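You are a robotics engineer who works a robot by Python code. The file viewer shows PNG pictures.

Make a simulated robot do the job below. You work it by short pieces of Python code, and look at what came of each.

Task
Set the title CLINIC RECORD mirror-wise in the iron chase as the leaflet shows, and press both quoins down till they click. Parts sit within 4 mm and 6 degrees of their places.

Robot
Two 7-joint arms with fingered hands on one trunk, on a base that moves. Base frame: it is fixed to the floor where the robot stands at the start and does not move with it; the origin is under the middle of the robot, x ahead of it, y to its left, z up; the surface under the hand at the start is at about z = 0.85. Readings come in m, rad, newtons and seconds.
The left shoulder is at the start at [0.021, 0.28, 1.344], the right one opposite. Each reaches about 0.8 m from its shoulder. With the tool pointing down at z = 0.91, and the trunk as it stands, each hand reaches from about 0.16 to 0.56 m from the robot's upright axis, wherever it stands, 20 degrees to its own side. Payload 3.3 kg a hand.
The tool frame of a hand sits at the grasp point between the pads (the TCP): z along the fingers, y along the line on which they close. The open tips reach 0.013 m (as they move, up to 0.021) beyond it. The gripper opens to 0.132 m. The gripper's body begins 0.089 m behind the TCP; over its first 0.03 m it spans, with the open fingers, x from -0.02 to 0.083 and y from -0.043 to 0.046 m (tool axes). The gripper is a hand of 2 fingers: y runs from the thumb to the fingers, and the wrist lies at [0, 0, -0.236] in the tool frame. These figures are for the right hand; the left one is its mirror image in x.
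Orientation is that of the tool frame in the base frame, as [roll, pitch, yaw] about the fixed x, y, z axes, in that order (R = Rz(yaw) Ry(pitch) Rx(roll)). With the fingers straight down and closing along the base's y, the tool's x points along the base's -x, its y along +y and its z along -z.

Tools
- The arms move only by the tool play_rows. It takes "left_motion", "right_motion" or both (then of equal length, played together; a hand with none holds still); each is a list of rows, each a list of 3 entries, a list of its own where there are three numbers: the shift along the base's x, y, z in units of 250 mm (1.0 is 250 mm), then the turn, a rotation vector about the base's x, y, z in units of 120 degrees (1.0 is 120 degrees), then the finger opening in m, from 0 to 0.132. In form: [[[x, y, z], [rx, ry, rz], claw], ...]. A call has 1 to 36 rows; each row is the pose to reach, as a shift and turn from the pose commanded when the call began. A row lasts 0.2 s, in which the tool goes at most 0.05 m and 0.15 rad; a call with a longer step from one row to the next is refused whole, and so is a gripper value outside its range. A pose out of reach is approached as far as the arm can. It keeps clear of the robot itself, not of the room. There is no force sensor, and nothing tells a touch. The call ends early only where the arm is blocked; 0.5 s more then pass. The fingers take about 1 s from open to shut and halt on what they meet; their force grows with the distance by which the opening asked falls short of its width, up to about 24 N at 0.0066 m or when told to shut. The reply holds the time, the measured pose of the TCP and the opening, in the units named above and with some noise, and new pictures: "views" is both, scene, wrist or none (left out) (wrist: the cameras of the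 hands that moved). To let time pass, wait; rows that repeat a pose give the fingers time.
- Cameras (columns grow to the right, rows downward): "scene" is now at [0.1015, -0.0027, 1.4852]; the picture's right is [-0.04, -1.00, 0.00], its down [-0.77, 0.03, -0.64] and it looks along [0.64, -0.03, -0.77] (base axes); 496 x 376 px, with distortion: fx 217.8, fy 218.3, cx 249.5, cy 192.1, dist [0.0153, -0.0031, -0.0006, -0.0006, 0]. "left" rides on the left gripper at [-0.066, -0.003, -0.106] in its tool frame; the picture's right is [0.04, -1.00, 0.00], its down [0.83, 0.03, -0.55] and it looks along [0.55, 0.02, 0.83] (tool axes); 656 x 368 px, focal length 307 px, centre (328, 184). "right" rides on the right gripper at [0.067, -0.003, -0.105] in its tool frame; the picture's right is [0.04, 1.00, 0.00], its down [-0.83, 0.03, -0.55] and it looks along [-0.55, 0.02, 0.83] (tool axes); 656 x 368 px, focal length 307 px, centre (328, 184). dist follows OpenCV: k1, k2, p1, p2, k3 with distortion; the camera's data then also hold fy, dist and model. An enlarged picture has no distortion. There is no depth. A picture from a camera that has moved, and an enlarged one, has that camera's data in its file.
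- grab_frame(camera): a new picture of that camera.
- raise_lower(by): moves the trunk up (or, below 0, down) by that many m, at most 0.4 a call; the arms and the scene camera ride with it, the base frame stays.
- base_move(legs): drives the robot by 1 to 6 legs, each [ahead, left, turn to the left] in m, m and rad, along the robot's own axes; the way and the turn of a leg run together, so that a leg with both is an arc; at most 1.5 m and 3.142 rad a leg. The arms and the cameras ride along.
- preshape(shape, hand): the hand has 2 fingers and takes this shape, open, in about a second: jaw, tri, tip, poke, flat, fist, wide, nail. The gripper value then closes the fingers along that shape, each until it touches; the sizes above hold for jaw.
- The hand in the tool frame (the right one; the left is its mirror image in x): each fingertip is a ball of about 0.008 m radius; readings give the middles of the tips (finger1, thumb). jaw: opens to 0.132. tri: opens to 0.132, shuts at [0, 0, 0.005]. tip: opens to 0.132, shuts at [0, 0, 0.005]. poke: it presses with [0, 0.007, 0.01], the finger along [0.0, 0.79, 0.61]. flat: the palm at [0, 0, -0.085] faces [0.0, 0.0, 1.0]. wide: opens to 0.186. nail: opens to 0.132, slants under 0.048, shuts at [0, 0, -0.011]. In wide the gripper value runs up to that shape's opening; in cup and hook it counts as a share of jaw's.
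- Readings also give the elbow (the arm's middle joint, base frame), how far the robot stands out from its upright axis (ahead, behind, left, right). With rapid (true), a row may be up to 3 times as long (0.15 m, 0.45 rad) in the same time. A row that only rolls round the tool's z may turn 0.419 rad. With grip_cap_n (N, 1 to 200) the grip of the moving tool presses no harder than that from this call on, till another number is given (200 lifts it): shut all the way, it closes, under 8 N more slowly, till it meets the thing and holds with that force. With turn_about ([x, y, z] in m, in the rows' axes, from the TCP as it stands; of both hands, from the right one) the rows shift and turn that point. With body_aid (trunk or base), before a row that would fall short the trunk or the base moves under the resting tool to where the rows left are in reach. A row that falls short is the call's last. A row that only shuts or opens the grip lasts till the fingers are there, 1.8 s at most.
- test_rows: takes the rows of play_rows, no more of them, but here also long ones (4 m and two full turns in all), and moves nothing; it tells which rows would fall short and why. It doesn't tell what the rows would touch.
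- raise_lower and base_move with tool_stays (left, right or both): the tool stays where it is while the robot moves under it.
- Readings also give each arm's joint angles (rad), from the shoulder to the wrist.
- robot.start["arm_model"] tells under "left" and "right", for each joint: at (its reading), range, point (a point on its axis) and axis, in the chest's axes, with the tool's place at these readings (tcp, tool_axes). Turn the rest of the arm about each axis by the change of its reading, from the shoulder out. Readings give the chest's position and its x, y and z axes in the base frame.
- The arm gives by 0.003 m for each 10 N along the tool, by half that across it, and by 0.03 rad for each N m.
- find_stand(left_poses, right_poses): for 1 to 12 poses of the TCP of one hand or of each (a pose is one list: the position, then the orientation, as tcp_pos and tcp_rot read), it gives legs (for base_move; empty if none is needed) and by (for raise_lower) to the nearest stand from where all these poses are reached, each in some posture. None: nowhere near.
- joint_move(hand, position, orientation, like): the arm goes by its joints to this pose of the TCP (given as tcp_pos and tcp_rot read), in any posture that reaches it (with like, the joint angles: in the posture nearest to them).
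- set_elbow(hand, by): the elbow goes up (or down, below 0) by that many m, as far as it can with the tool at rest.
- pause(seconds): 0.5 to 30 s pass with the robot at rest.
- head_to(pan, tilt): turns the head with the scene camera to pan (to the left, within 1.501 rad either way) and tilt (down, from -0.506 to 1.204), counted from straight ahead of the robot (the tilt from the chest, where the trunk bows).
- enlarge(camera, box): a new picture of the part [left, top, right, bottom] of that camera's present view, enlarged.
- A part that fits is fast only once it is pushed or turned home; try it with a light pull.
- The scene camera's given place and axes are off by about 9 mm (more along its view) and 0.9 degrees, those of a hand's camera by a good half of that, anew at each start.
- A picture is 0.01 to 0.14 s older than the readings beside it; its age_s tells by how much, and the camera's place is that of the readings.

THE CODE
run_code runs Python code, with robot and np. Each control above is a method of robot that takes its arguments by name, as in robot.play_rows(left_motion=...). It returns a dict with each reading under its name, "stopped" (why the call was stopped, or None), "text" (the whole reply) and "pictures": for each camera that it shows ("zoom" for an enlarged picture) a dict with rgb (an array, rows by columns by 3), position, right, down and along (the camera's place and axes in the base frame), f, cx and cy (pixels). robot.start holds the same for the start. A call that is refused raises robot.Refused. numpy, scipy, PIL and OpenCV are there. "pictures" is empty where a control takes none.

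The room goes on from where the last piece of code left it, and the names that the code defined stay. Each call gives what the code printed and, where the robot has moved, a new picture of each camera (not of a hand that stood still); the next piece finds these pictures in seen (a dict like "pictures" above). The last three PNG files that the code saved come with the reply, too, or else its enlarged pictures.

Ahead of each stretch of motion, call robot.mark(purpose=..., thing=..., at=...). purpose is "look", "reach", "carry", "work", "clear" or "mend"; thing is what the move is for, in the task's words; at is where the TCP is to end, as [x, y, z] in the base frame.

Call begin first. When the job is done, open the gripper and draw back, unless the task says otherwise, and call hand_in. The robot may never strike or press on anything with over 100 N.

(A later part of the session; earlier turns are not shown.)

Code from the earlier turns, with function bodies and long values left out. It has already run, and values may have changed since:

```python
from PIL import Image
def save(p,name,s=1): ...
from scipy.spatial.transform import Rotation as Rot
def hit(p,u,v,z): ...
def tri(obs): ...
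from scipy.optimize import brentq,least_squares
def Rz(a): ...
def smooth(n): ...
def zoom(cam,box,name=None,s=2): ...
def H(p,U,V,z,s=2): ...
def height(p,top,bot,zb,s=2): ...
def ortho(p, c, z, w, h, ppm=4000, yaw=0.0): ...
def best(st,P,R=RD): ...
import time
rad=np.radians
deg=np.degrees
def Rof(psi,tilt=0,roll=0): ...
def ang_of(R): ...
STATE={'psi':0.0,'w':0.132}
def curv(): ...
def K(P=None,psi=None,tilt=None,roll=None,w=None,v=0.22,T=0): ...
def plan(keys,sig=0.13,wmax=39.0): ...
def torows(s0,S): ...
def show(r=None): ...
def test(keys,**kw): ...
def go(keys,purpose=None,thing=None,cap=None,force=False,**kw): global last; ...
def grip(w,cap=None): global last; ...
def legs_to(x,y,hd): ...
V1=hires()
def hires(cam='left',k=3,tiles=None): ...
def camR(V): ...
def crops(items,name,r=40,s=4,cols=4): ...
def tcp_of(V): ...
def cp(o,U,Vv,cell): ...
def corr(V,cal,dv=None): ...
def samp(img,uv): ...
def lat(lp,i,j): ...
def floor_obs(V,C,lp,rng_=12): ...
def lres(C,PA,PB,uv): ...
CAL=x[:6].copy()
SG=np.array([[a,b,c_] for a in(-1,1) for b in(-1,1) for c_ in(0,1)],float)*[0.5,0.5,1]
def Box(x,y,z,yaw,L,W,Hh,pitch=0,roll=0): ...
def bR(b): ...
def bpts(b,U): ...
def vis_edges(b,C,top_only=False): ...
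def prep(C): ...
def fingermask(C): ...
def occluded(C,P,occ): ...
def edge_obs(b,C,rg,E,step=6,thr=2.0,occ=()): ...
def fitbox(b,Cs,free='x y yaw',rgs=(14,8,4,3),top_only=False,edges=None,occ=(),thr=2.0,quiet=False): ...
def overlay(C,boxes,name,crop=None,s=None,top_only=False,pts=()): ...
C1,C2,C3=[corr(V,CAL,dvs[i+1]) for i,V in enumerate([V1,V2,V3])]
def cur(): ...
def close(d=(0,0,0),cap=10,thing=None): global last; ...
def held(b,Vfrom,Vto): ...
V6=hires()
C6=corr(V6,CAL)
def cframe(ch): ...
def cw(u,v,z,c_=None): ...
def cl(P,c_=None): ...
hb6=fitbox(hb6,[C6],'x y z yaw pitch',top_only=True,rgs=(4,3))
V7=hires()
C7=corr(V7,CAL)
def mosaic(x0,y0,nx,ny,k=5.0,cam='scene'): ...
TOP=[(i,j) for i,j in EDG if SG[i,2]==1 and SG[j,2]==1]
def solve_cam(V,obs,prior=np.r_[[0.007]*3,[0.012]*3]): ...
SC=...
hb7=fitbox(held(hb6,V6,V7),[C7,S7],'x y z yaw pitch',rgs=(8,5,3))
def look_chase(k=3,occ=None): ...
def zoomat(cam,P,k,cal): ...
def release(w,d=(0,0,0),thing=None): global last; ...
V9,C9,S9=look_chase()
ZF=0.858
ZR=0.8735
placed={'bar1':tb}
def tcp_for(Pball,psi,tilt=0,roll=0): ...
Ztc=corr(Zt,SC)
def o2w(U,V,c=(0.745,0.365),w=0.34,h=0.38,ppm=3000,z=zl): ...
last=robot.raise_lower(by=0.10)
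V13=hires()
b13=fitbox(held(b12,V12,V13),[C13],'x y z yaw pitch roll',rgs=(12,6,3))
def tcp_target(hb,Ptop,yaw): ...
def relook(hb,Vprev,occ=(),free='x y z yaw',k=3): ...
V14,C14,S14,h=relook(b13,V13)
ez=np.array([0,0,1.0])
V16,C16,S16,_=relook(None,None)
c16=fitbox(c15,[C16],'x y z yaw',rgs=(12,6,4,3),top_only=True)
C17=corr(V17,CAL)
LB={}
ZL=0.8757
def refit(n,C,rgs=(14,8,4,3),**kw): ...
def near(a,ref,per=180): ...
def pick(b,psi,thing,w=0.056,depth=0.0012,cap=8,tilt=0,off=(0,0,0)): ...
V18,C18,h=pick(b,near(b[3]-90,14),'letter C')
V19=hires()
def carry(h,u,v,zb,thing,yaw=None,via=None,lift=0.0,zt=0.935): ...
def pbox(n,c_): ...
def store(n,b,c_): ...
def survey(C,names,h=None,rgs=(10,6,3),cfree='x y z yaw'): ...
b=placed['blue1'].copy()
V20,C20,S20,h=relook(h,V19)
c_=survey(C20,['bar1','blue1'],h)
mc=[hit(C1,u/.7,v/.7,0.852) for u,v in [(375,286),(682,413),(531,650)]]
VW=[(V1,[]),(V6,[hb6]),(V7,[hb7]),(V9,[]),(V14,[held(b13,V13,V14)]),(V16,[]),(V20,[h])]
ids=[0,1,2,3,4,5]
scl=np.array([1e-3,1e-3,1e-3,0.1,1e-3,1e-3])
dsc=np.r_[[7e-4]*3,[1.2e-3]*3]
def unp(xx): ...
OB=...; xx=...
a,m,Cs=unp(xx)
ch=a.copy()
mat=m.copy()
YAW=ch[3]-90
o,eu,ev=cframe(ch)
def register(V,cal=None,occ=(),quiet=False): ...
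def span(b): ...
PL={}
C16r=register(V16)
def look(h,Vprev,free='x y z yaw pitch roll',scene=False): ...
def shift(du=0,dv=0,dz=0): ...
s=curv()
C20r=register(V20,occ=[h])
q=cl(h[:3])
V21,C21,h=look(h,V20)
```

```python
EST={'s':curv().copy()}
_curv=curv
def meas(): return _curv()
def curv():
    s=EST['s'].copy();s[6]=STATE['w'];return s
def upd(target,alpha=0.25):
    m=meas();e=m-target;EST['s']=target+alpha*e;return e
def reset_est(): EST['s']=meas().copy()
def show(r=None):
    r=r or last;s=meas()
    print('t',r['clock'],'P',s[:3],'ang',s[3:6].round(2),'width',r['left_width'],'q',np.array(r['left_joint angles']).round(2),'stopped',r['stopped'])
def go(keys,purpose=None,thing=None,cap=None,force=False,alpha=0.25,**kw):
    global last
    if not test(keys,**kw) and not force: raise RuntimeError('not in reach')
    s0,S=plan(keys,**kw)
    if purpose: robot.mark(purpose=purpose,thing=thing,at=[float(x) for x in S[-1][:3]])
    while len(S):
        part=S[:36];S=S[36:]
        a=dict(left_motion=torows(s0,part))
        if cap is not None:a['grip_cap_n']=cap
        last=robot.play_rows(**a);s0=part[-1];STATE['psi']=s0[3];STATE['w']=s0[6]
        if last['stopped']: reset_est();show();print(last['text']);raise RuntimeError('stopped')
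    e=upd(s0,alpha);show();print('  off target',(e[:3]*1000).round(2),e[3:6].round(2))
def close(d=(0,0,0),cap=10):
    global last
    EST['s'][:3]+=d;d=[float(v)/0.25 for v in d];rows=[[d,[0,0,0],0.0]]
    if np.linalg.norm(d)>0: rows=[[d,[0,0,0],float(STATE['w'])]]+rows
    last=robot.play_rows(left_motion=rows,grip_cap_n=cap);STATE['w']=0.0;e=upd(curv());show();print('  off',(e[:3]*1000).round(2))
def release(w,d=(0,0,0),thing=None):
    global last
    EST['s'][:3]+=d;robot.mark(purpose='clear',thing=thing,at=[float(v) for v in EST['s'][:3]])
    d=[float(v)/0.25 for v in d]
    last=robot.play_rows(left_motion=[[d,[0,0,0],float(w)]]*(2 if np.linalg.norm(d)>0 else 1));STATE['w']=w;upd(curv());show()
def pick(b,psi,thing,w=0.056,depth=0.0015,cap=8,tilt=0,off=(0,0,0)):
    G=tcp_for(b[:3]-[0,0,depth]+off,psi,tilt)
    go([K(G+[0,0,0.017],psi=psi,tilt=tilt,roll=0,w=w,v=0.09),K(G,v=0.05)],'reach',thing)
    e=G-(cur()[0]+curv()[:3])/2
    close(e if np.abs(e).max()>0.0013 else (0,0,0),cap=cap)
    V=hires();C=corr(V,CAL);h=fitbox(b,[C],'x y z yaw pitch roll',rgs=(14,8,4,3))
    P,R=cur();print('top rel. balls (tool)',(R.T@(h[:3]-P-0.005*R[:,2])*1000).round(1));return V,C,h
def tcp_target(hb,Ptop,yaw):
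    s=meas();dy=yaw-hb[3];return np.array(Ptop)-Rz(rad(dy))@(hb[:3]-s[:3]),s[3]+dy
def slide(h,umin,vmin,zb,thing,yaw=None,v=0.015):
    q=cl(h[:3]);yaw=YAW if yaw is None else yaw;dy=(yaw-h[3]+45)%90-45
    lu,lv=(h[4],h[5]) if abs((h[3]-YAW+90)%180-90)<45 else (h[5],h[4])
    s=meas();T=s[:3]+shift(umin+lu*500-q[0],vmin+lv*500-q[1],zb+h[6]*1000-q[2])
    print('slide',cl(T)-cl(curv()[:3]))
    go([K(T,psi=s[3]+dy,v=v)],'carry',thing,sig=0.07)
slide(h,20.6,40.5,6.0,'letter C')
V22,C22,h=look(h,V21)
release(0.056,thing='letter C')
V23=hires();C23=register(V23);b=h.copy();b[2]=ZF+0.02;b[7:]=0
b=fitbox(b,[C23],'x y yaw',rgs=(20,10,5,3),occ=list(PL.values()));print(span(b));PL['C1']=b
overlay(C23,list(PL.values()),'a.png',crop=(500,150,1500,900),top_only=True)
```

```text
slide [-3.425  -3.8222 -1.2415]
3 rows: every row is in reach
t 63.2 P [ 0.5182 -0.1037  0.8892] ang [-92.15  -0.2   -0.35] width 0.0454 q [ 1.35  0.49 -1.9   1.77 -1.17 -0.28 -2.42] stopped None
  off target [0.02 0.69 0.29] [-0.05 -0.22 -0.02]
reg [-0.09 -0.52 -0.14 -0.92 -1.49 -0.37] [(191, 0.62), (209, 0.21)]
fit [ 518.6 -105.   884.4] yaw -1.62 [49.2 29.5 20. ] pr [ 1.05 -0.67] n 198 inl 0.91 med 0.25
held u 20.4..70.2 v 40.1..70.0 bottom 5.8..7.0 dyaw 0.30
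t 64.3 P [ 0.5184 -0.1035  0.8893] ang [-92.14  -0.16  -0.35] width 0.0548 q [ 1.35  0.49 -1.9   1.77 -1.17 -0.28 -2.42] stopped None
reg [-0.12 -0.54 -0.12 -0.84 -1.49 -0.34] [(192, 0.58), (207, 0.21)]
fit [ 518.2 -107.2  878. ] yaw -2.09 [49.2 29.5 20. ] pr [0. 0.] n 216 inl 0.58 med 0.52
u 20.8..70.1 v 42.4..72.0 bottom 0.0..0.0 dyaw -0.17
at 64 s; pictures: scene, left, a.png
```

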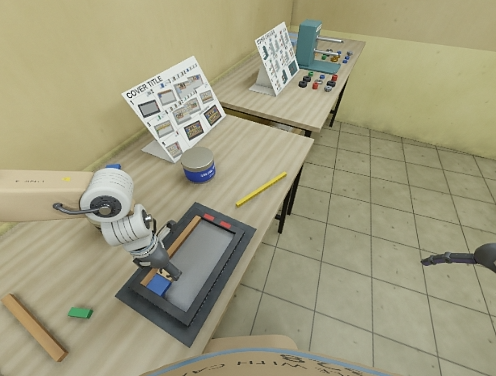

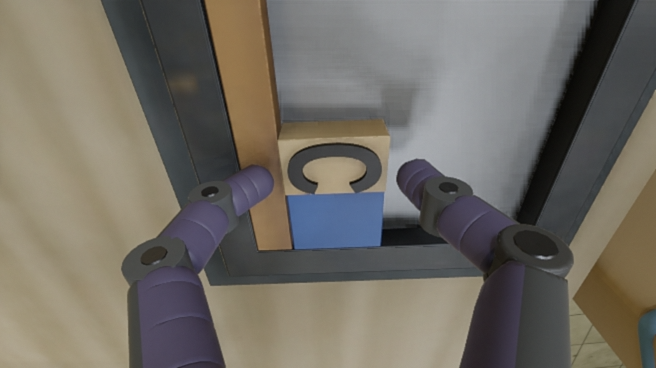

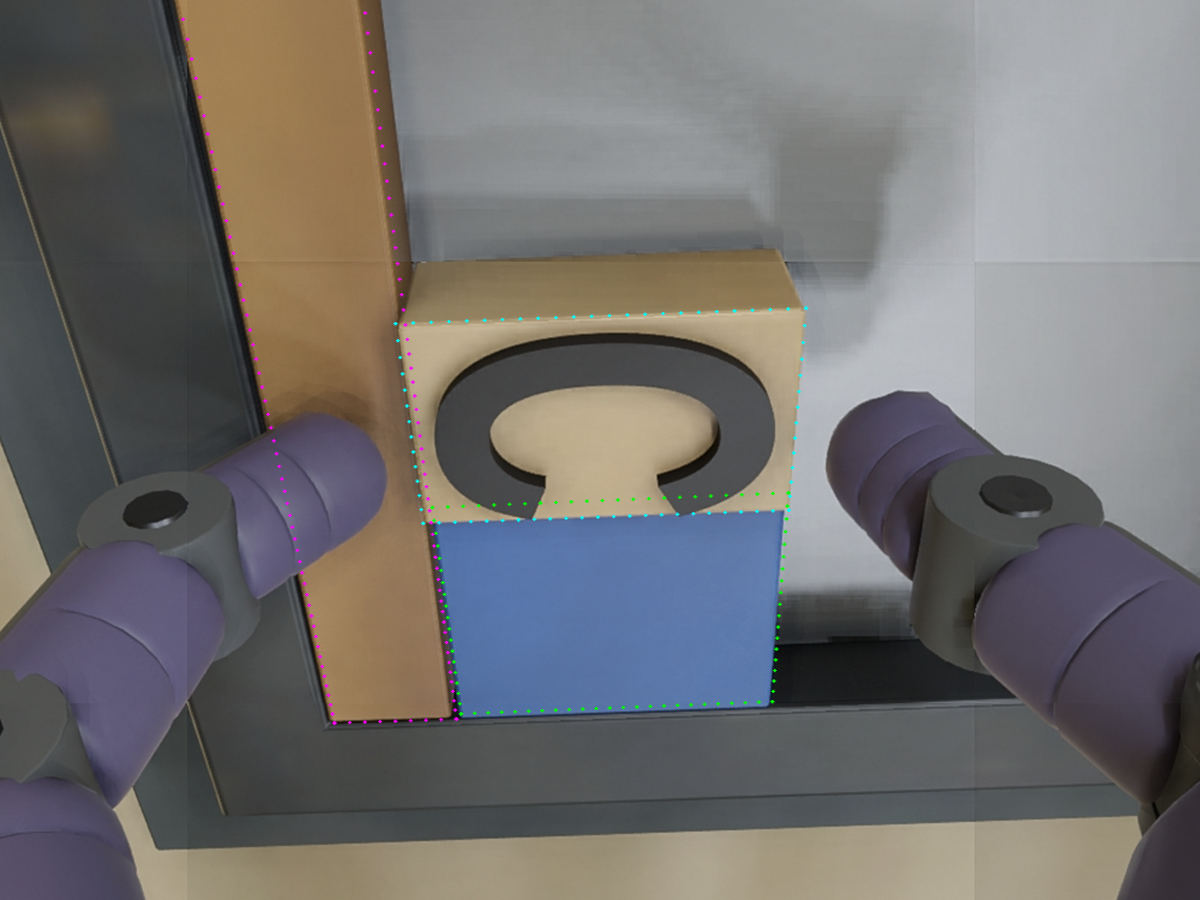

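```python
print('rim',tri([(C17,975/.66,207/.66),(Ztc,898/2,128/2)]))
b=refit('I2',C17,rgs=(14,8,4,3));LB.pop('Cf')
def fetch(P,psi,thing,w=0.058,zh=0.922,via=None,zt=0.94):
    s=curv();P0=s[:3]+[0,0,0.03];A=np.array([P[0],P[1],zh+0.015]);via=np.array([0.68,0.10,zt]) if via is None else np.array(via)
    d1=np.linalg.norm(via-P0);d2=np.linalg.norm(A-via)
    go([K(s[:3]+[0,0,0.012],v=0.08),K(P0,v=0.14),K(via,psi=s[3]+(psi-s[3])*d1/(d1+d2),w=w,tilt=0,roll=0),K(A,psi=psi),K([P[0],P[1],zh],v=0.1)],'reach',thing)
    V=hires();return V,corr(V,CAL)
def scene_check(names=None,name='s.png',rgs=(5,3,2)):
    M=mosaic(125,200,2,2,6.0);S=register(M,SC,quiet=True);out={}
    for n in names or PL:
        b=fitbox(PL[n],[S],'x y yaw',rgs=rgs,occ=[x for m,x in PL.items() if m!=n],top_only=True,quiet=True);print(n,span(b));out[n]=b
    im=ortho(S,ch[:2],ZF+0.0175,0.29,0.19,4400,rad(YAW));Image.fromarray(im).save(name);return S,out
V24,C24=fetch(b[:2],near(b[3]-90,73),'letter I')
b=refit('I2',C24);save(V24,'a.png',0.66)
S24,out=scene_check()
```

```text
rim (array([0.8976, 0.2215, 0.8576]), [np.float64(0.0002267665748850541), np.float64(0.0002267665748850628)])
fit [639.1 479.4 875.7] yaw -16.77 [49.2 13.5 20. ] pr [0. 0.] n 74 inl 0.78 med 0.32
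25 rows: every row is in reach
t 70.3 P [0.6403 0.4809 0.9219] ang [73.44 -0.01  0.16] width 0.0577 q [ 1.27  2.43 -2.31  1.76 -0.62  0.08 -1.5 ] stopped None
  off target [ 1.24  1.49 -0.1 ] [ 0.21 -0.01  0.16]
fit [640.2 480.4 875.7] yaw -16.81 [49.2 13.5 20. ] pr [0. 0.] n 149 inl 0.68 med 0.50
blue1 u 21.5..70.8 v 0.7..40.6 bottom 0.1..0.1 dyaw 0.13
bar1 u 0.8..22.5 v 0.9..249.6 bottom 0.1..0.1 dyaw -0.52
C1 u 21.4..70.6 v 41.8..71.4 bottom 0.0..0.0 dyaw -0.08
at 70 s; pictures: scene, left, a.png, s.png
```

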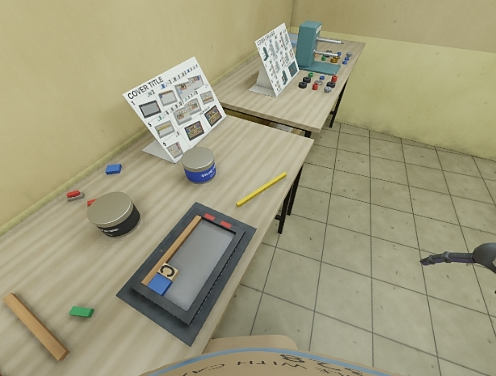

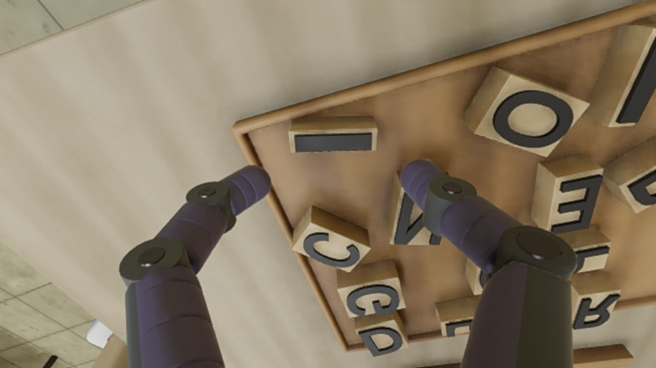

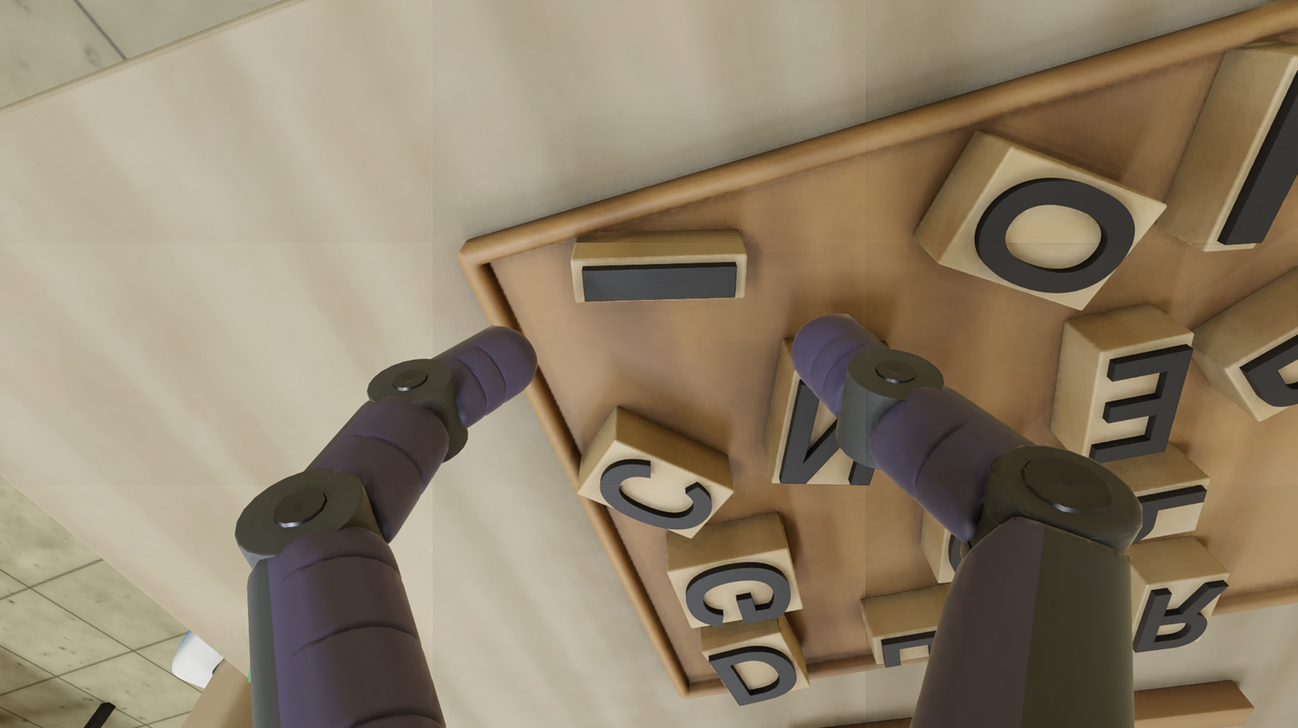

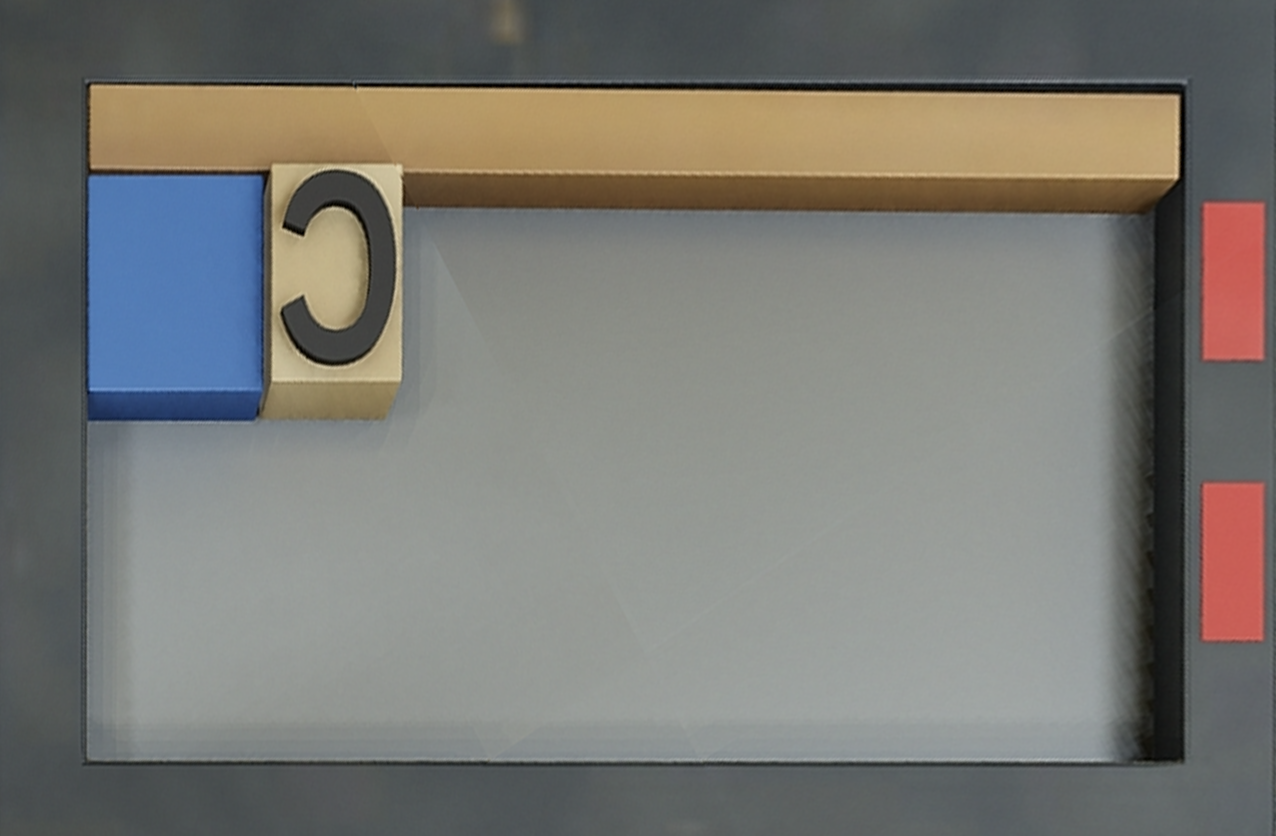

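```python
PL.update(out)
cn=np.array([hit(C24,u/.66,v/.66,ZL) for u,v in [(613,440),(735,490),(692,539),(578,492)]]);print(cn,np.linalg.norm(cn-np.roll(cn,1,0),axis=1))
a_=deg(np.arctan2(*(cn[1]+cn[2]-cn[0]-cn[3])[1::-1]));print(a_)
LB['Cn']=Box(*cn.mean(0),a_,0.0492,0.0295,0.02)
for n in ['Cn','O','E','N','G','D']:print(n,end=' ');refit(n,C24,rgs=(10,6,3))
overlay(C24,list(LB.values()),'b.png')
def carry(h,umin,vmin,zb,thing,yaw=None,via=None,lift=0.042,zt=0.935,drop=0.028):
    yaw=YAW if yaw is None else yaw
    lu,lv=(h[4],h[5]) if abs((yaw-YAW+90)%180-90)<45 else (h[5],h[4])
    T,psi=tcp_target(h,cw(umin+lu*500,vmin+lv*500,ZF+zb/1000+h[6]),yaw);s=curv();ks=[];P=s[:3]
    if lift: P=P+[0,0,lift];ks+=[K(s[:3]+[0,0,lift*0.45],v=0.08),K(P,v=0.14)]
    A=T+[0,0,drop+0.01]+shift(3,4,0);via=np.array([0.67,0.10,zt]) if via is None else np.array(via)
    d1=np.linalg.norm(via-P);d2=np.linalg.norm(A-via)
    ks+=[K(via,psi=s[3]+(psi-s[3])*d1/(d1+d2)),K(A,psi=psi),K(T+[0,0,drop*0.7],v=0.1),K(T,v=0.06)]
    go(ks,'carry',thing)
b=LB.pop('I2')
V25,C25,h=pick(b,near(b[3]-90,73),'letter I',w=0.057)
overlay(C25,[h],'a.png',crop='auto',s=2)
```

```text
[[0.6071 0.4285 0.8757]
 [0.6403 0.3924 0.8757]
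 [0.6184 0.3722 0.8757]
 [0.5867 0.4096 0.8757]] [0.0278 0.0491 0.0298 0.049 ]
-48.542442498469065
Cn fit [613.1 399.9 875.7] yaw -48.44 [49.2 29.5 20. ] pr [0. 0.] n 159 inl 0.57 med 0.90
O fit [744.9 458.7 875.7] yaw -36.49 [49.2 33.3 20. ] pr [0. 0.] n 231 inl 0.78 med 0.23
E fit [773.3 384.4 875.7] yaw 86.97 [49.2 26.3 20. ] pr [0. 0.] n 93 inl 0.57 med 0.74
N fit [678.9 408.  875.7] yaw 69.69 [49.2 35.5 20. ] pr [0. 0.] n 93 inl 0.68 med 0.56
G fit [627.2 335.3 875.7] yaw 177.51 [49.2 40.  20. ] pr [0. 0.] n 108 inl 0.66 med 0.60
D fit [621.9 270.4 875.7] yaw -84.96 [49.2 38.  20. ] pr [0. 0.] n 77 inl 0.65 med 0.55
5 rows: every row is in reach
t 71.6 P [0.6395 0.4796 0.8786] ang [73.51  0.12  0.24] width 0.0568 q [ 1.42  2.37 -2.48  1.64 -0.56  0.05 -1.54] stopped None
  off target [-0.73 -0.8  -0.55] [0.32 0.12 0.24]
t 72.8 P [0.6393 0.4797 0.879 ] ang [73.51  0.06  0.24] width 0.0449 q [ 1.42  2.37 -2.47  1.64 -0.56  0.05 -1.53] stopped None
  off [-0.72 -0.49 -0.09]
fit [638.4 477.6 874.1] yaw -18.10 [49.2 13.5 20. ] pr [-0.71 -0.2 ] n 83 inl 0.64 med 0.56
top rel. balls (tool) [ 2.3  0.3 -0.1]
at 73 s; pictures: scene, left, b.png, a.png
```

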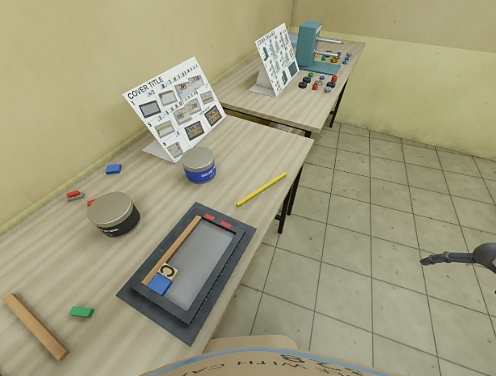

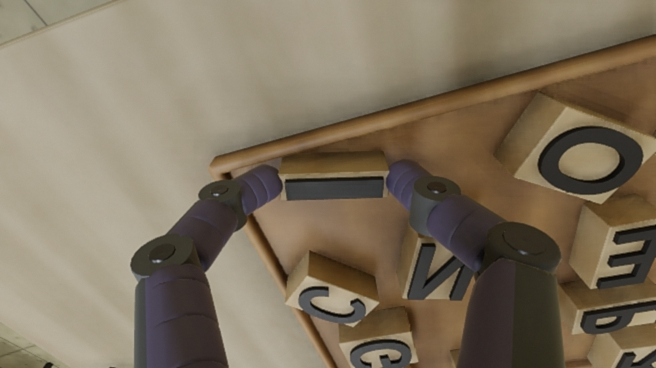

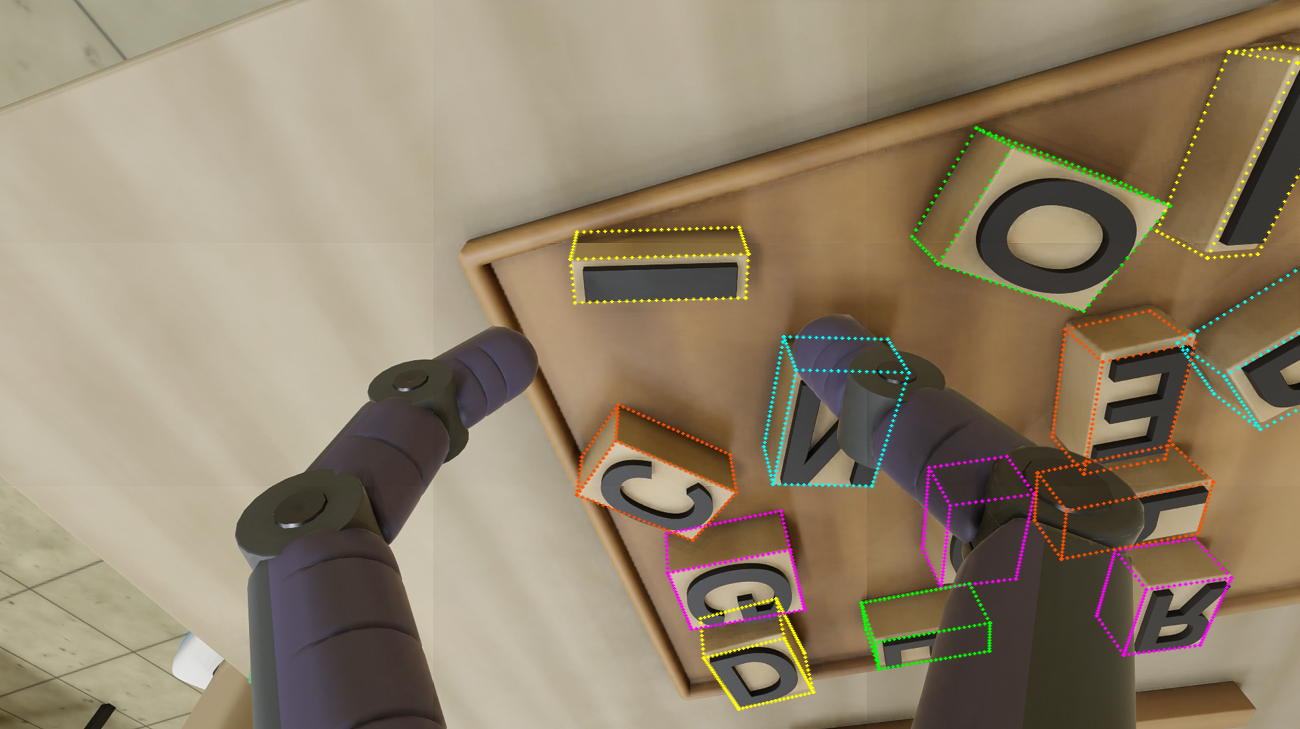

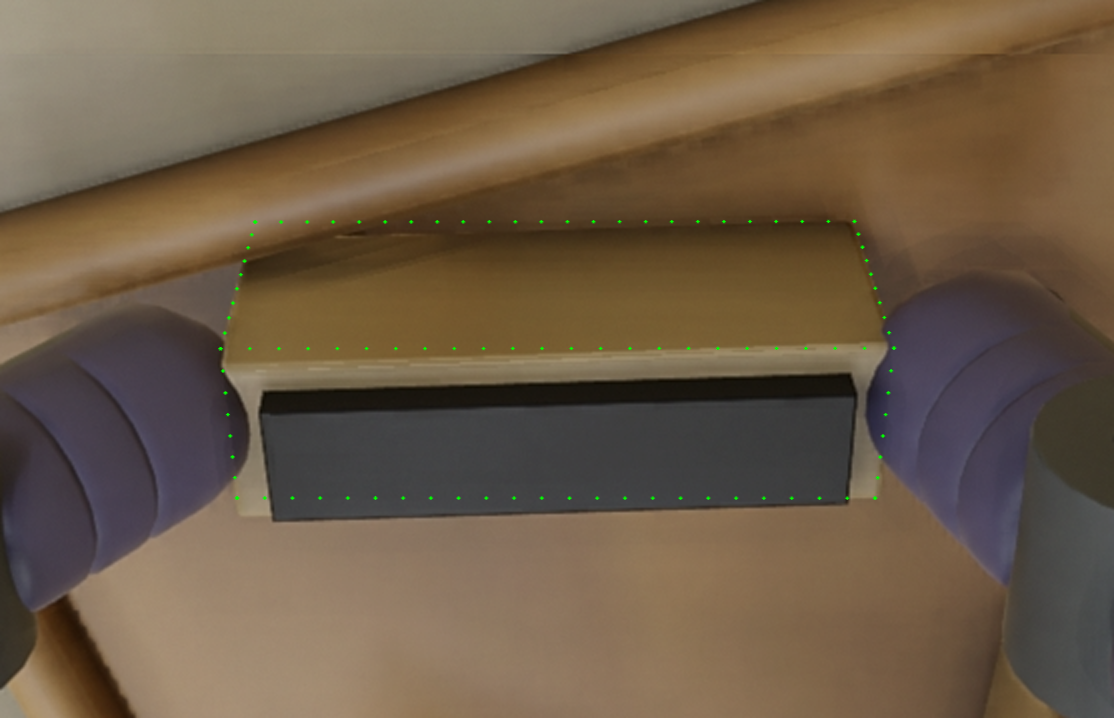

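```python
def score(b,C,occ=(),top_only=False):
    A_,B_,uv=edge_obs(b,C,2.5,vis_edges(b,C,top_only),occ=occ,step=4)
    if not len(A_):return 0
    e=lres(C,bpts(b,A_),bpts(b,B_),uv);return float(np.exp(-0.5*(e/0.8)**2).sum())
def mfit(b,C,free='x y yaw',occ=(),r=2.0,dz=(0,),top_only=False,quiet=False):
    best_=None
    for ax in (-1,-0.5,0,0.5,1):
      for ay in (-1,0,1):
        for z_ in dz:
            b0=b.copy();f=np.array(C['down'][:2]);f/=np.linalg.norm(f);b0[:2]+=(ax*r*f+ay*r*0.5*np.array([-f[1],f[0]]))/1000;b0[2]+=z_/1000
            try:b1=fitbox(b0,[C],'x y',rgs=(5,),occ=occ,quiet=True,top_only=top_only);b1=fitbox(b1,[C],free,rgs=(4,3),occ=occ,quiet=True,top_only=top_only)
            except Exception: continue
            sc=score(b1,C,occ,top_only)
            if best_ is None or sc>best_[0]:best_=(sc,b1)
    return fitbox(best_[1],[C],free,rgs=(3,),occ=occ,top_only=top_only,quiet=quiet)
t0=time.time()
h0=b.copy();h0[2]=0.8745;h0[:2]=0.6392,0.4785
h=mfit(h0,C25,'x y z yaw pitch roll');print(time.time()-t0)
P,R=cur();print((R.T@(h[:3]-P-0.005*R[:,2])*1000).round(1));overlay(C25,[h],'a.png',crop='auto',s=2)
fitbox(h,[C25],'x y z yaw W H',rgs=(4,3))
for n,Cs_ in [('O',[C17,C24]),('Cm',[C17,C18])]:
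    bb=fitbox(LB[n],Cs_,'x y z yaw L W H',rgs=(6,4,3),occ=[x for m,x in LB.items() if m!=n])
```

```text
fit [639.6 480.4 880. ] yaw -16.67 [49.2 13.5 20. ] pr [ 0.36 -2.39] n 160 inl 0.97 med 0.23
1.911752700805664
[-0.8 -0.1 -6. ]
fit [639.7 479.4 878.6] yaw -16.68 [49.2 13.7 20.2] pr [ 0.36 -2.39] n 169 inl 0.95 med 0.24
fit [745.1 458.6 875.5] yaw -36.47 [49.2 33.3 19. ] pr [0. 0.] n 311 inl 0.87 med 0.25
fit [715.9 333.2 869.9] yaw -97.27 [50.9 30.6 20.8] pr [0. 0.] n 232 inl 0.92 med 0.25
at 73 s; pictures: a.png
```

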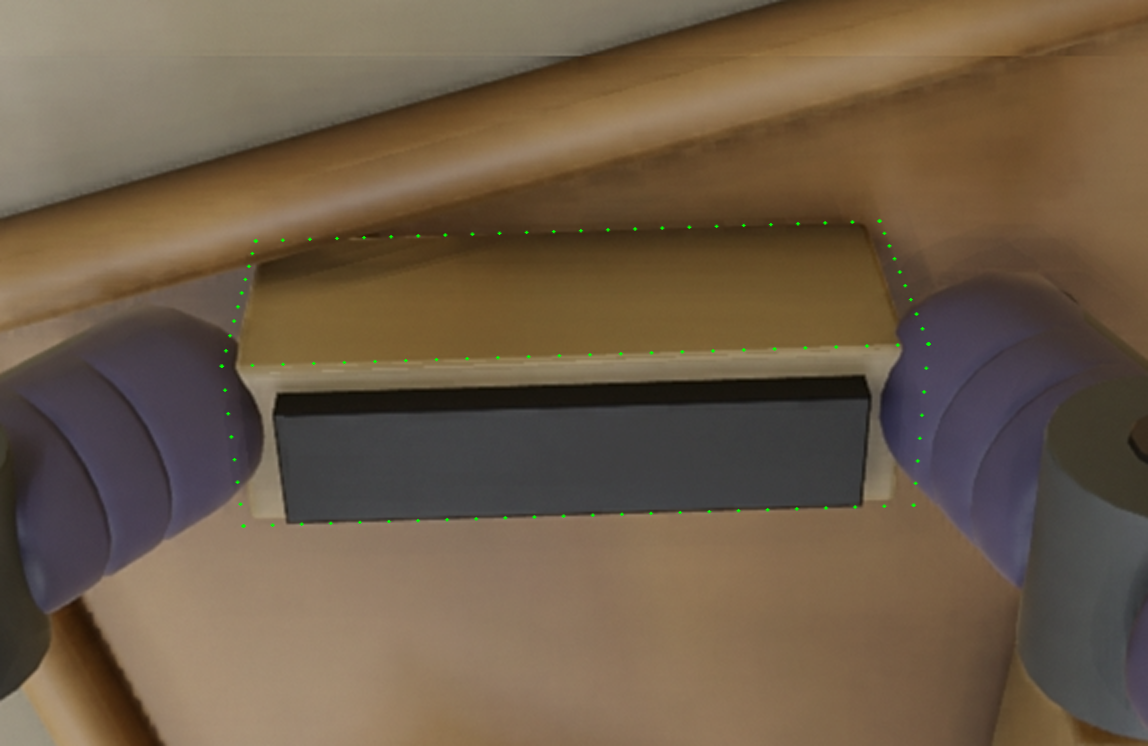

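```python
def glyph(b):
    g=b.copy();g[:3]=b[:3]+bR(b)[:,2]*0.0026;g[4]=b[4]-0.0075;g[5]=b[5]-0.005;g[6]=0.0014;return g
def gl(b): return [glyph(b)] if b[6]>0.018 else []
def heldC(b,Ca,Cb):
    Ra=Rot.from_matrix(camR(Ca)).as_matrix();Rb=Rot.from_matrix(camR(Cb)).as_matrix();o=b.copy()
    o[:3]=Cb['position']+Rb@Ra.T@(b[:3]-Ca['position']);a=Rot.from_matrix(Rb@Ra.T@bR(b)).as_euler('ZYX',degrees=True);o[3],o[7],o[8]=a;return o
def others(d,n=None): return [x for m,b in d.items() if m!=n for x in [b]+gl(b)]
def refit(n,C,r=2.0):
    LB[n]=mfit(LB[n],C,'x y yaw',occ=others(LB,n)+gl(LB[n]),r=r);return LB[n]
ZL=0.8750
for n in LB: LB[n][2]=ZL
def inhand(h,C):
    P,R=tcp_of(C.get('raw',C));dv=C.get('dv',np.zeros(6));return (R.T@(h[:3]-P-dv[:3]-0.005*R[:,2])*1000).round(1)
def pick(b,psi,thing,w=0.056,depth=0.0015,cap=8,tilt=0,off=(0,0,0)):
    G=tcp_for(b[:3]-[0,0,depth]+off,psi,tilt)
    go([K(G+[0,0,0.017],psi=psi,tilt=tilt,roll=0,w=w,v=0.09),K(G,v=0.05)],'reach',thing)
    e=G-(cur()[0]+curv()[:3])/2
    close(e if np.abs(e).max()>0.0013 else (0,0,0),cap=cap)
    V=hires();C=corr(V,CAL);h=mfit(b,C,'x y yaw',occ=gl(b),r=1.5)
    print('top rel. balls (tool)',inhand(h,C));return C,h
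def look(h,Cprev,free='x y yaw'):
    V=hires();C=register(V,occ=[heldC(h,Cprev,corr(V,CAL))]);h0=heldC(h,Cprev,C)
    h=fitbox(h0,[C],free,rgs=(6,4,3),occ=others(PL)+gl(h0));print('held',span(h),'moved in hand',((h-h0)[:3]*1000).round(1));return C,h
h0[2]=ZL;h=mfit(h0,C25,'x y yaw',occ=gl(h0));print(inhand(h,C25));overlay(C25,[h],'b.png',crop='auto',s=1.5)
carry(h,25.5,75.5,8.0,'letter I')
C26,h=look(h,C25);overlay(C26,[h]+list(PL.values()),'a.png',crop=(500,150,1500,900),top_only=True)
```

```text
fit [638.  476.9 875. ] yaw -16.33 [49.2 13.5 20. ] pr [0. 0.] n 146 inl 0.62 med 0.72
[ 3.   0.5 -1. ]
21 rows: every row is in reach
t 77.9 P [ 0.5132 -0.1288  0.8891] ang [87.82  0.14  0.34] width 0.0447 q [ 1.37  0.41 -1.92  1.64 -1.15 -0.22  0.69] stopped None
  off target [-0.16  0.34 -0.9 ] [-0.1   0.1   0.23]
reg [ 0.86 -0.85 -0.73  0.31 -1.57  1.4 ] [(224, 0.28), (175, 0.03)]
fit [ 513.6 -132.6  884.3] yaw -1.78 [49.2 13.5 20. ] pr [ 0.   -0.06] n 59 inl 0.69 med 0.40
held u 24.6..73.8 v 75.9..89.6 bottom 6.3..6.4 dyaw 0.14 moved in hand [-0.1 -0.   0. ]
at 78 s; pictures: scene, left, b.png, a.png
```

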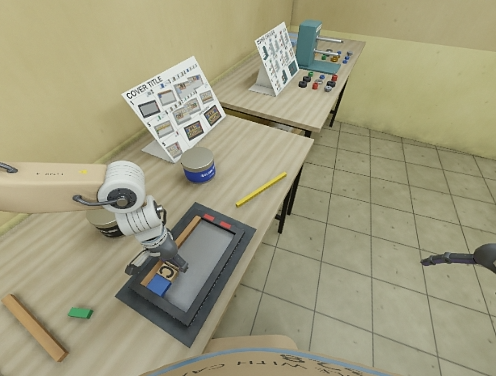

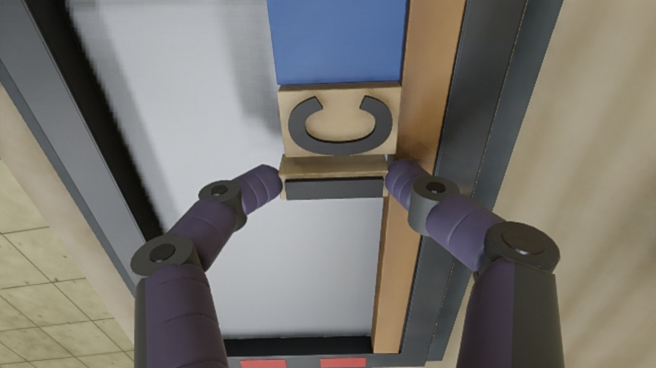

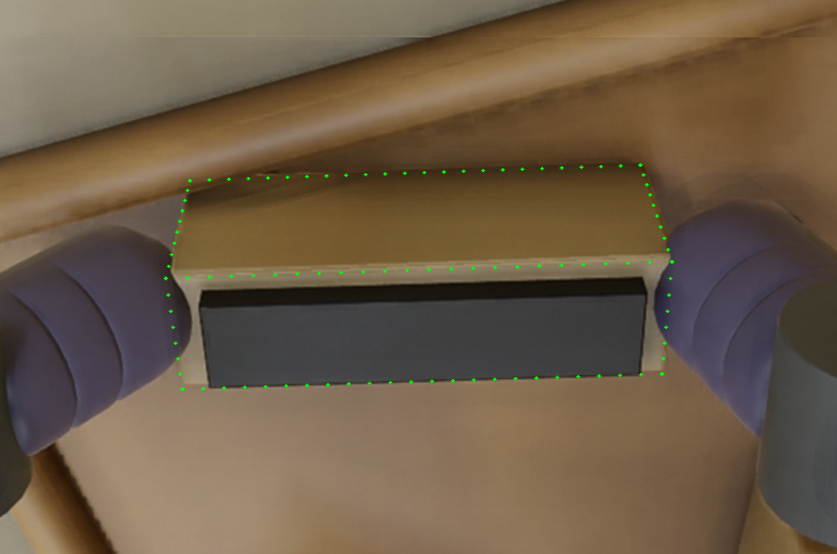

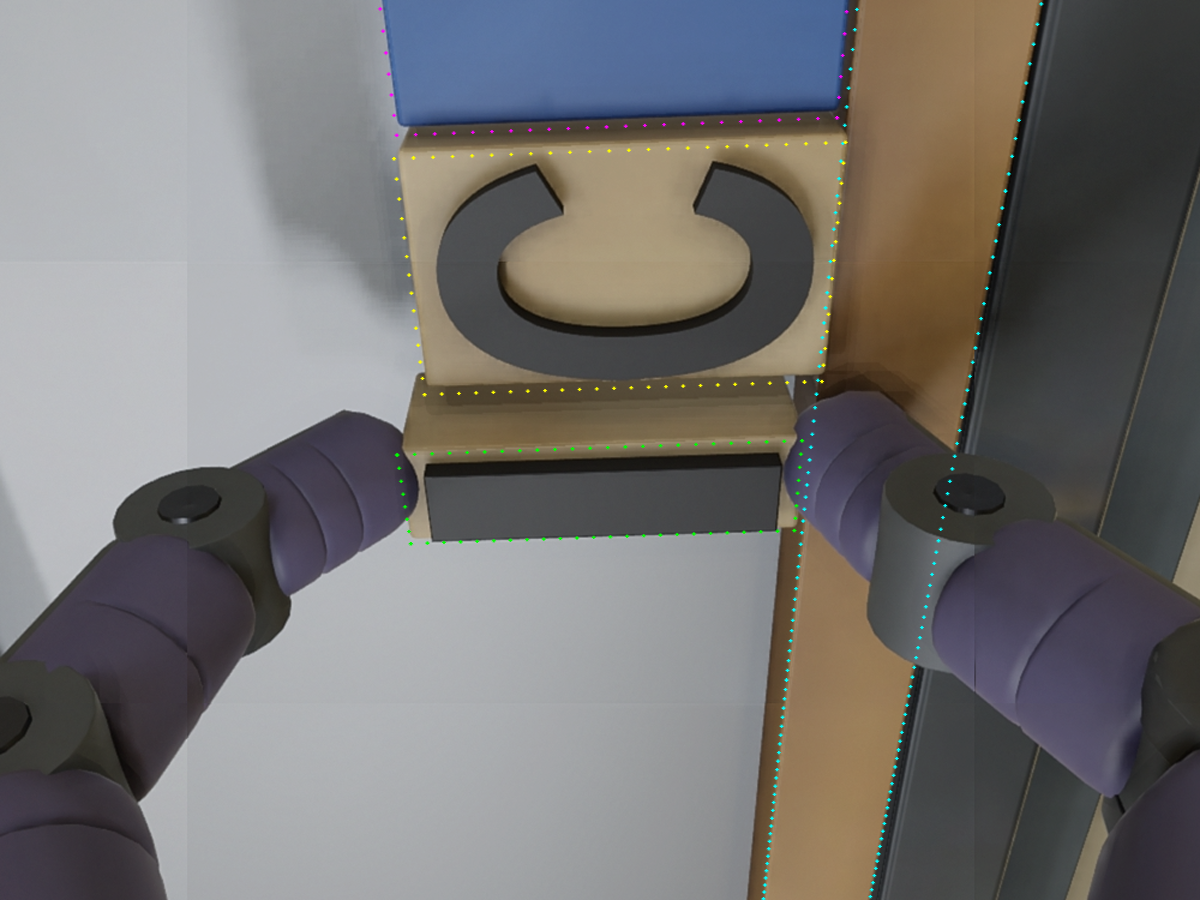

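```python
M=mosaic(125,200,2,2,6.0);S26=register(M,SC)
cC=mfit(PL['C1'],C26,'x y yaw',occ=others(PL,'C1')+gl(PL['C1']));print(span(cC))
fitbox(cC,[C26],'x y z yaw',rgs=(4,3),occ=others(PL,'C1')+gl(PL['C1']))
overlay(S26,[h]+list(PL.values()),'a.png',crop='auto')
hh=fitbox(h,[C26],'x y z yaw roll',rgs=(6,4,3),occ=others(PL)+gl(h));print(span(hh))
overlay(C26,[hh,cC],'b.png',crop='auto')
```

```text
reg [ 0.78 -0.02  0.24 -0.53 -1.12  0.65] [(145, 1.28), (170, 0.51)]
fit [ 517.9 -105.8  878. ] yaw -1.59 [49.2 29.5 20. ] pr [0. 0.] n 128 inl 0.75 med 0.52
u 21.1..70.5 v 40.9..70.7 bottom 0.0..0.0 dyaw 0.33
fit [ 518.  -106.1  877.1] yaw -1.66 [49.2 29.5 20. ] pr [0. 0.] n 132 inl 0.89 med 0.35
fit [ 513.8 -132.7  883.9] yaw -1.83 [49.2 13.5 20. ] pr [0.   3.42] n 63 inl 0.75 med 0.31
u 24.4..73.6 v 74.8..89.5 bottom 5.5..6.3 dyaw 0.09
at 78 s; pictures: a.png, b.png
```

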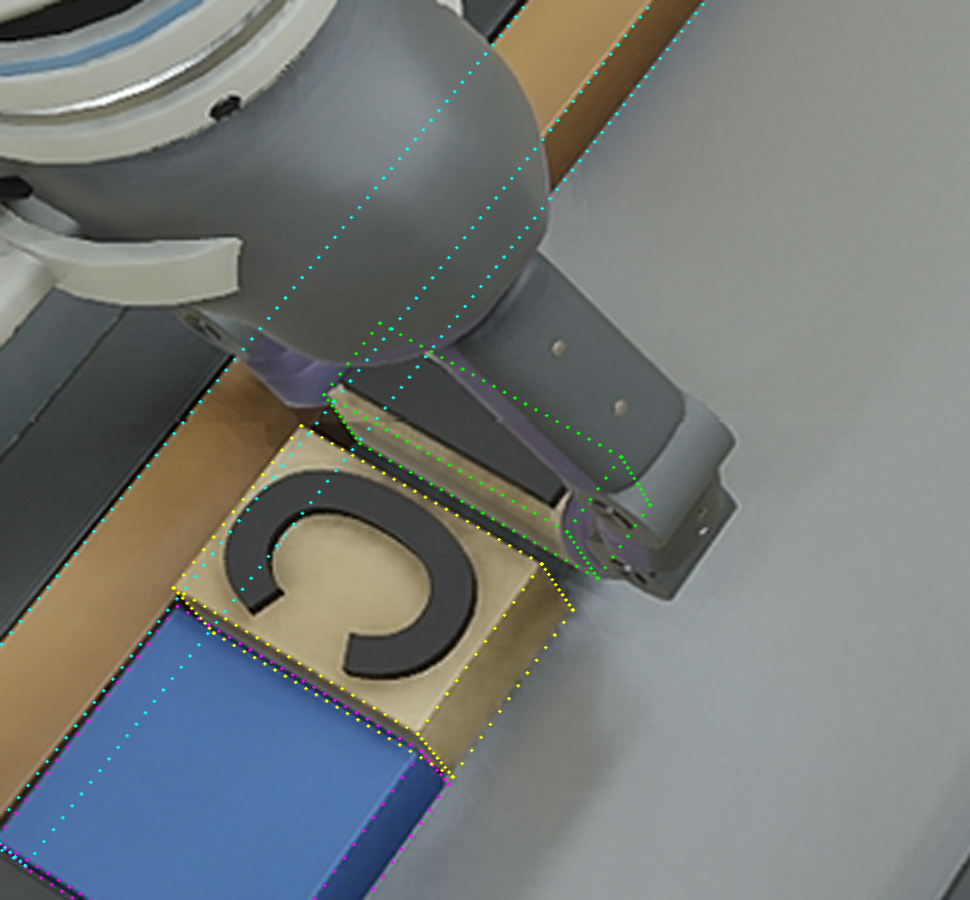

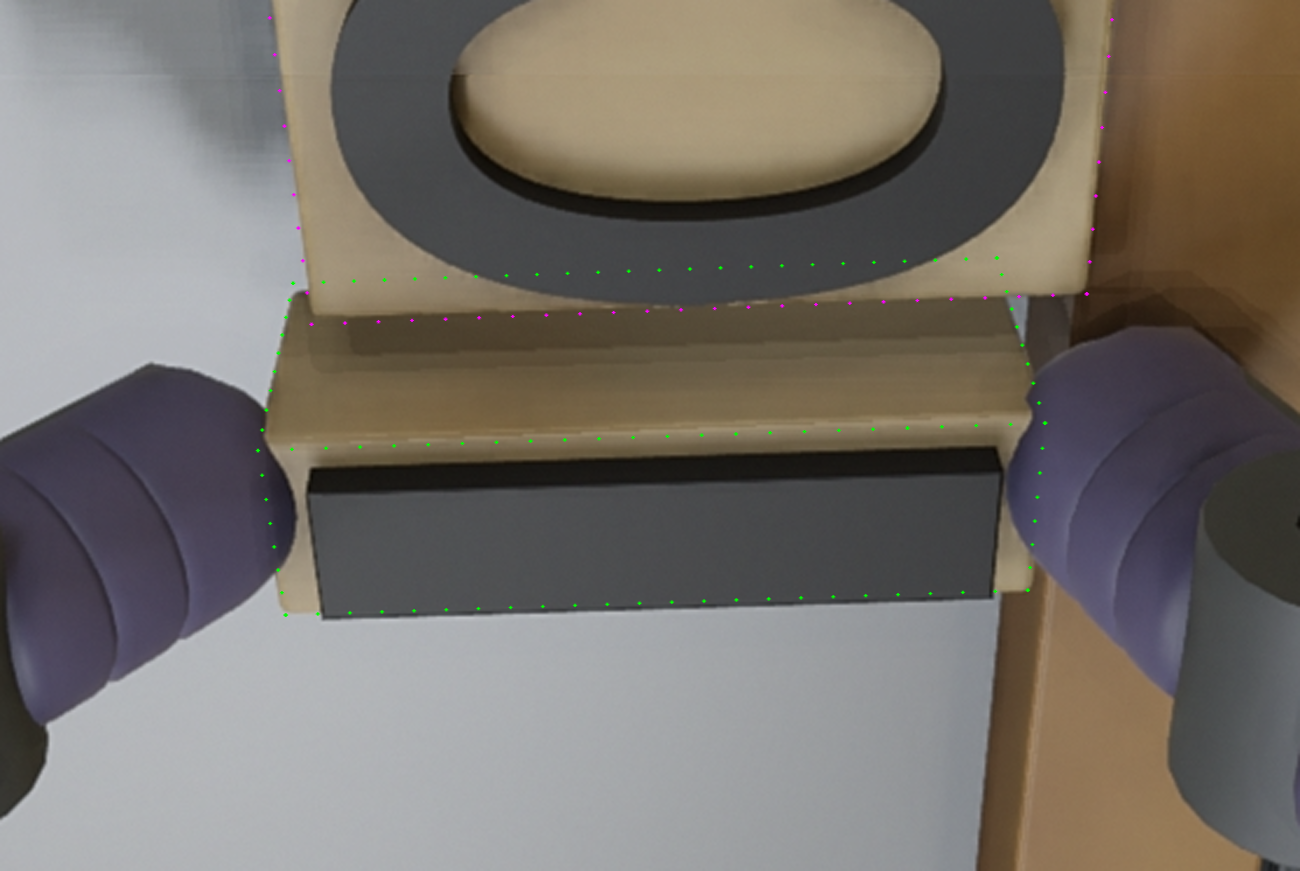

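```python
def nudge(du,dv,dz,thing,dpsi=0,v=0.015,purpose='carry'):
    s=meas();T=s[:3]+shift(du,dv,dz);print('slide',(cl(T)-cl(curv()[:3])).round(1))
    go([K(T,psi=s[3]+dpsi,v=v)],purpose,thing,sig=0.07)
def landed(n,h,r=2.5,name='a.png'):
    V=hires();C=register(V,quiet=True);b=h.copy();b[2]=ZF+b[6];b[7:]=0
    b=mfit(b,C,'x y yaw',occ=others(PL)+gl(b),r=r);print(n,span(b));PL[n]=b
    overlay(C,[b]+[x for m,x in PL.items() if m!=n],name,crop=(400,50,1600,950),top_only=True,s=0.9);return C
for n in LB: LB[n][4]=0.0489;LB[n][2]=0.8760
PL['C1'][4]=0.0489;h[4]=0.0489;ZL=0.8760
nudge(-3.7,-5.4,-0.3,'letter I')
C27,h=look(h,C26)
release(0.056,thing='letter I')
C28=landed('I1',h)
```

```text
slide [-3.6 -5.7 -1. ]
3 rows: every row is in reach
t 78.8 P [ 0.5165 -0.1231  0.8874] ang [87.96  0.17  0.25] width 0.0447 q [ 1.37  0.43 -1.92  1.67 -1.15 -0.22  0.69] stopped None
  off target [-0.56  0.45 -1.37] [0.14 0.11 0.09]
reg [ 0.43 -0.99  0.66  0.34 -0.24 -0.9 ] [(227, 0.25), (174, 0.25)]
fit [ 516.1 -127.5  884.1] yaw -0.78 [48.9 13.5 20. ] pr [-0.01 -0.09] n 53 inl 0.60 med 0.73
held u 22.3..71.5 v 70.2..84.7 bottom 6.1..6.1 dyaw 1.14 moved in hand [-0.1 -0.4  0. ]
t 79.8 P [ 0.5166 -0.1224  0.8873] ang [87.97  0.1   0.24] width 0.0558 q [ 1.37  0.43 -1.92  1.67 -1.15 -0.22  0.69] stopped None
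fit [ 516.6 -126.9  878. ] yaw -2.12 [48.9 13.5 20. ] pr [0. 0.] n 24 inl 0.96 med 0.05
I1 u 21.9..70.8 v 70.1..83.7 bottom 0.0..0.0 dyaw -0.20
at 80 s; pictures: scene, left, a.png
```

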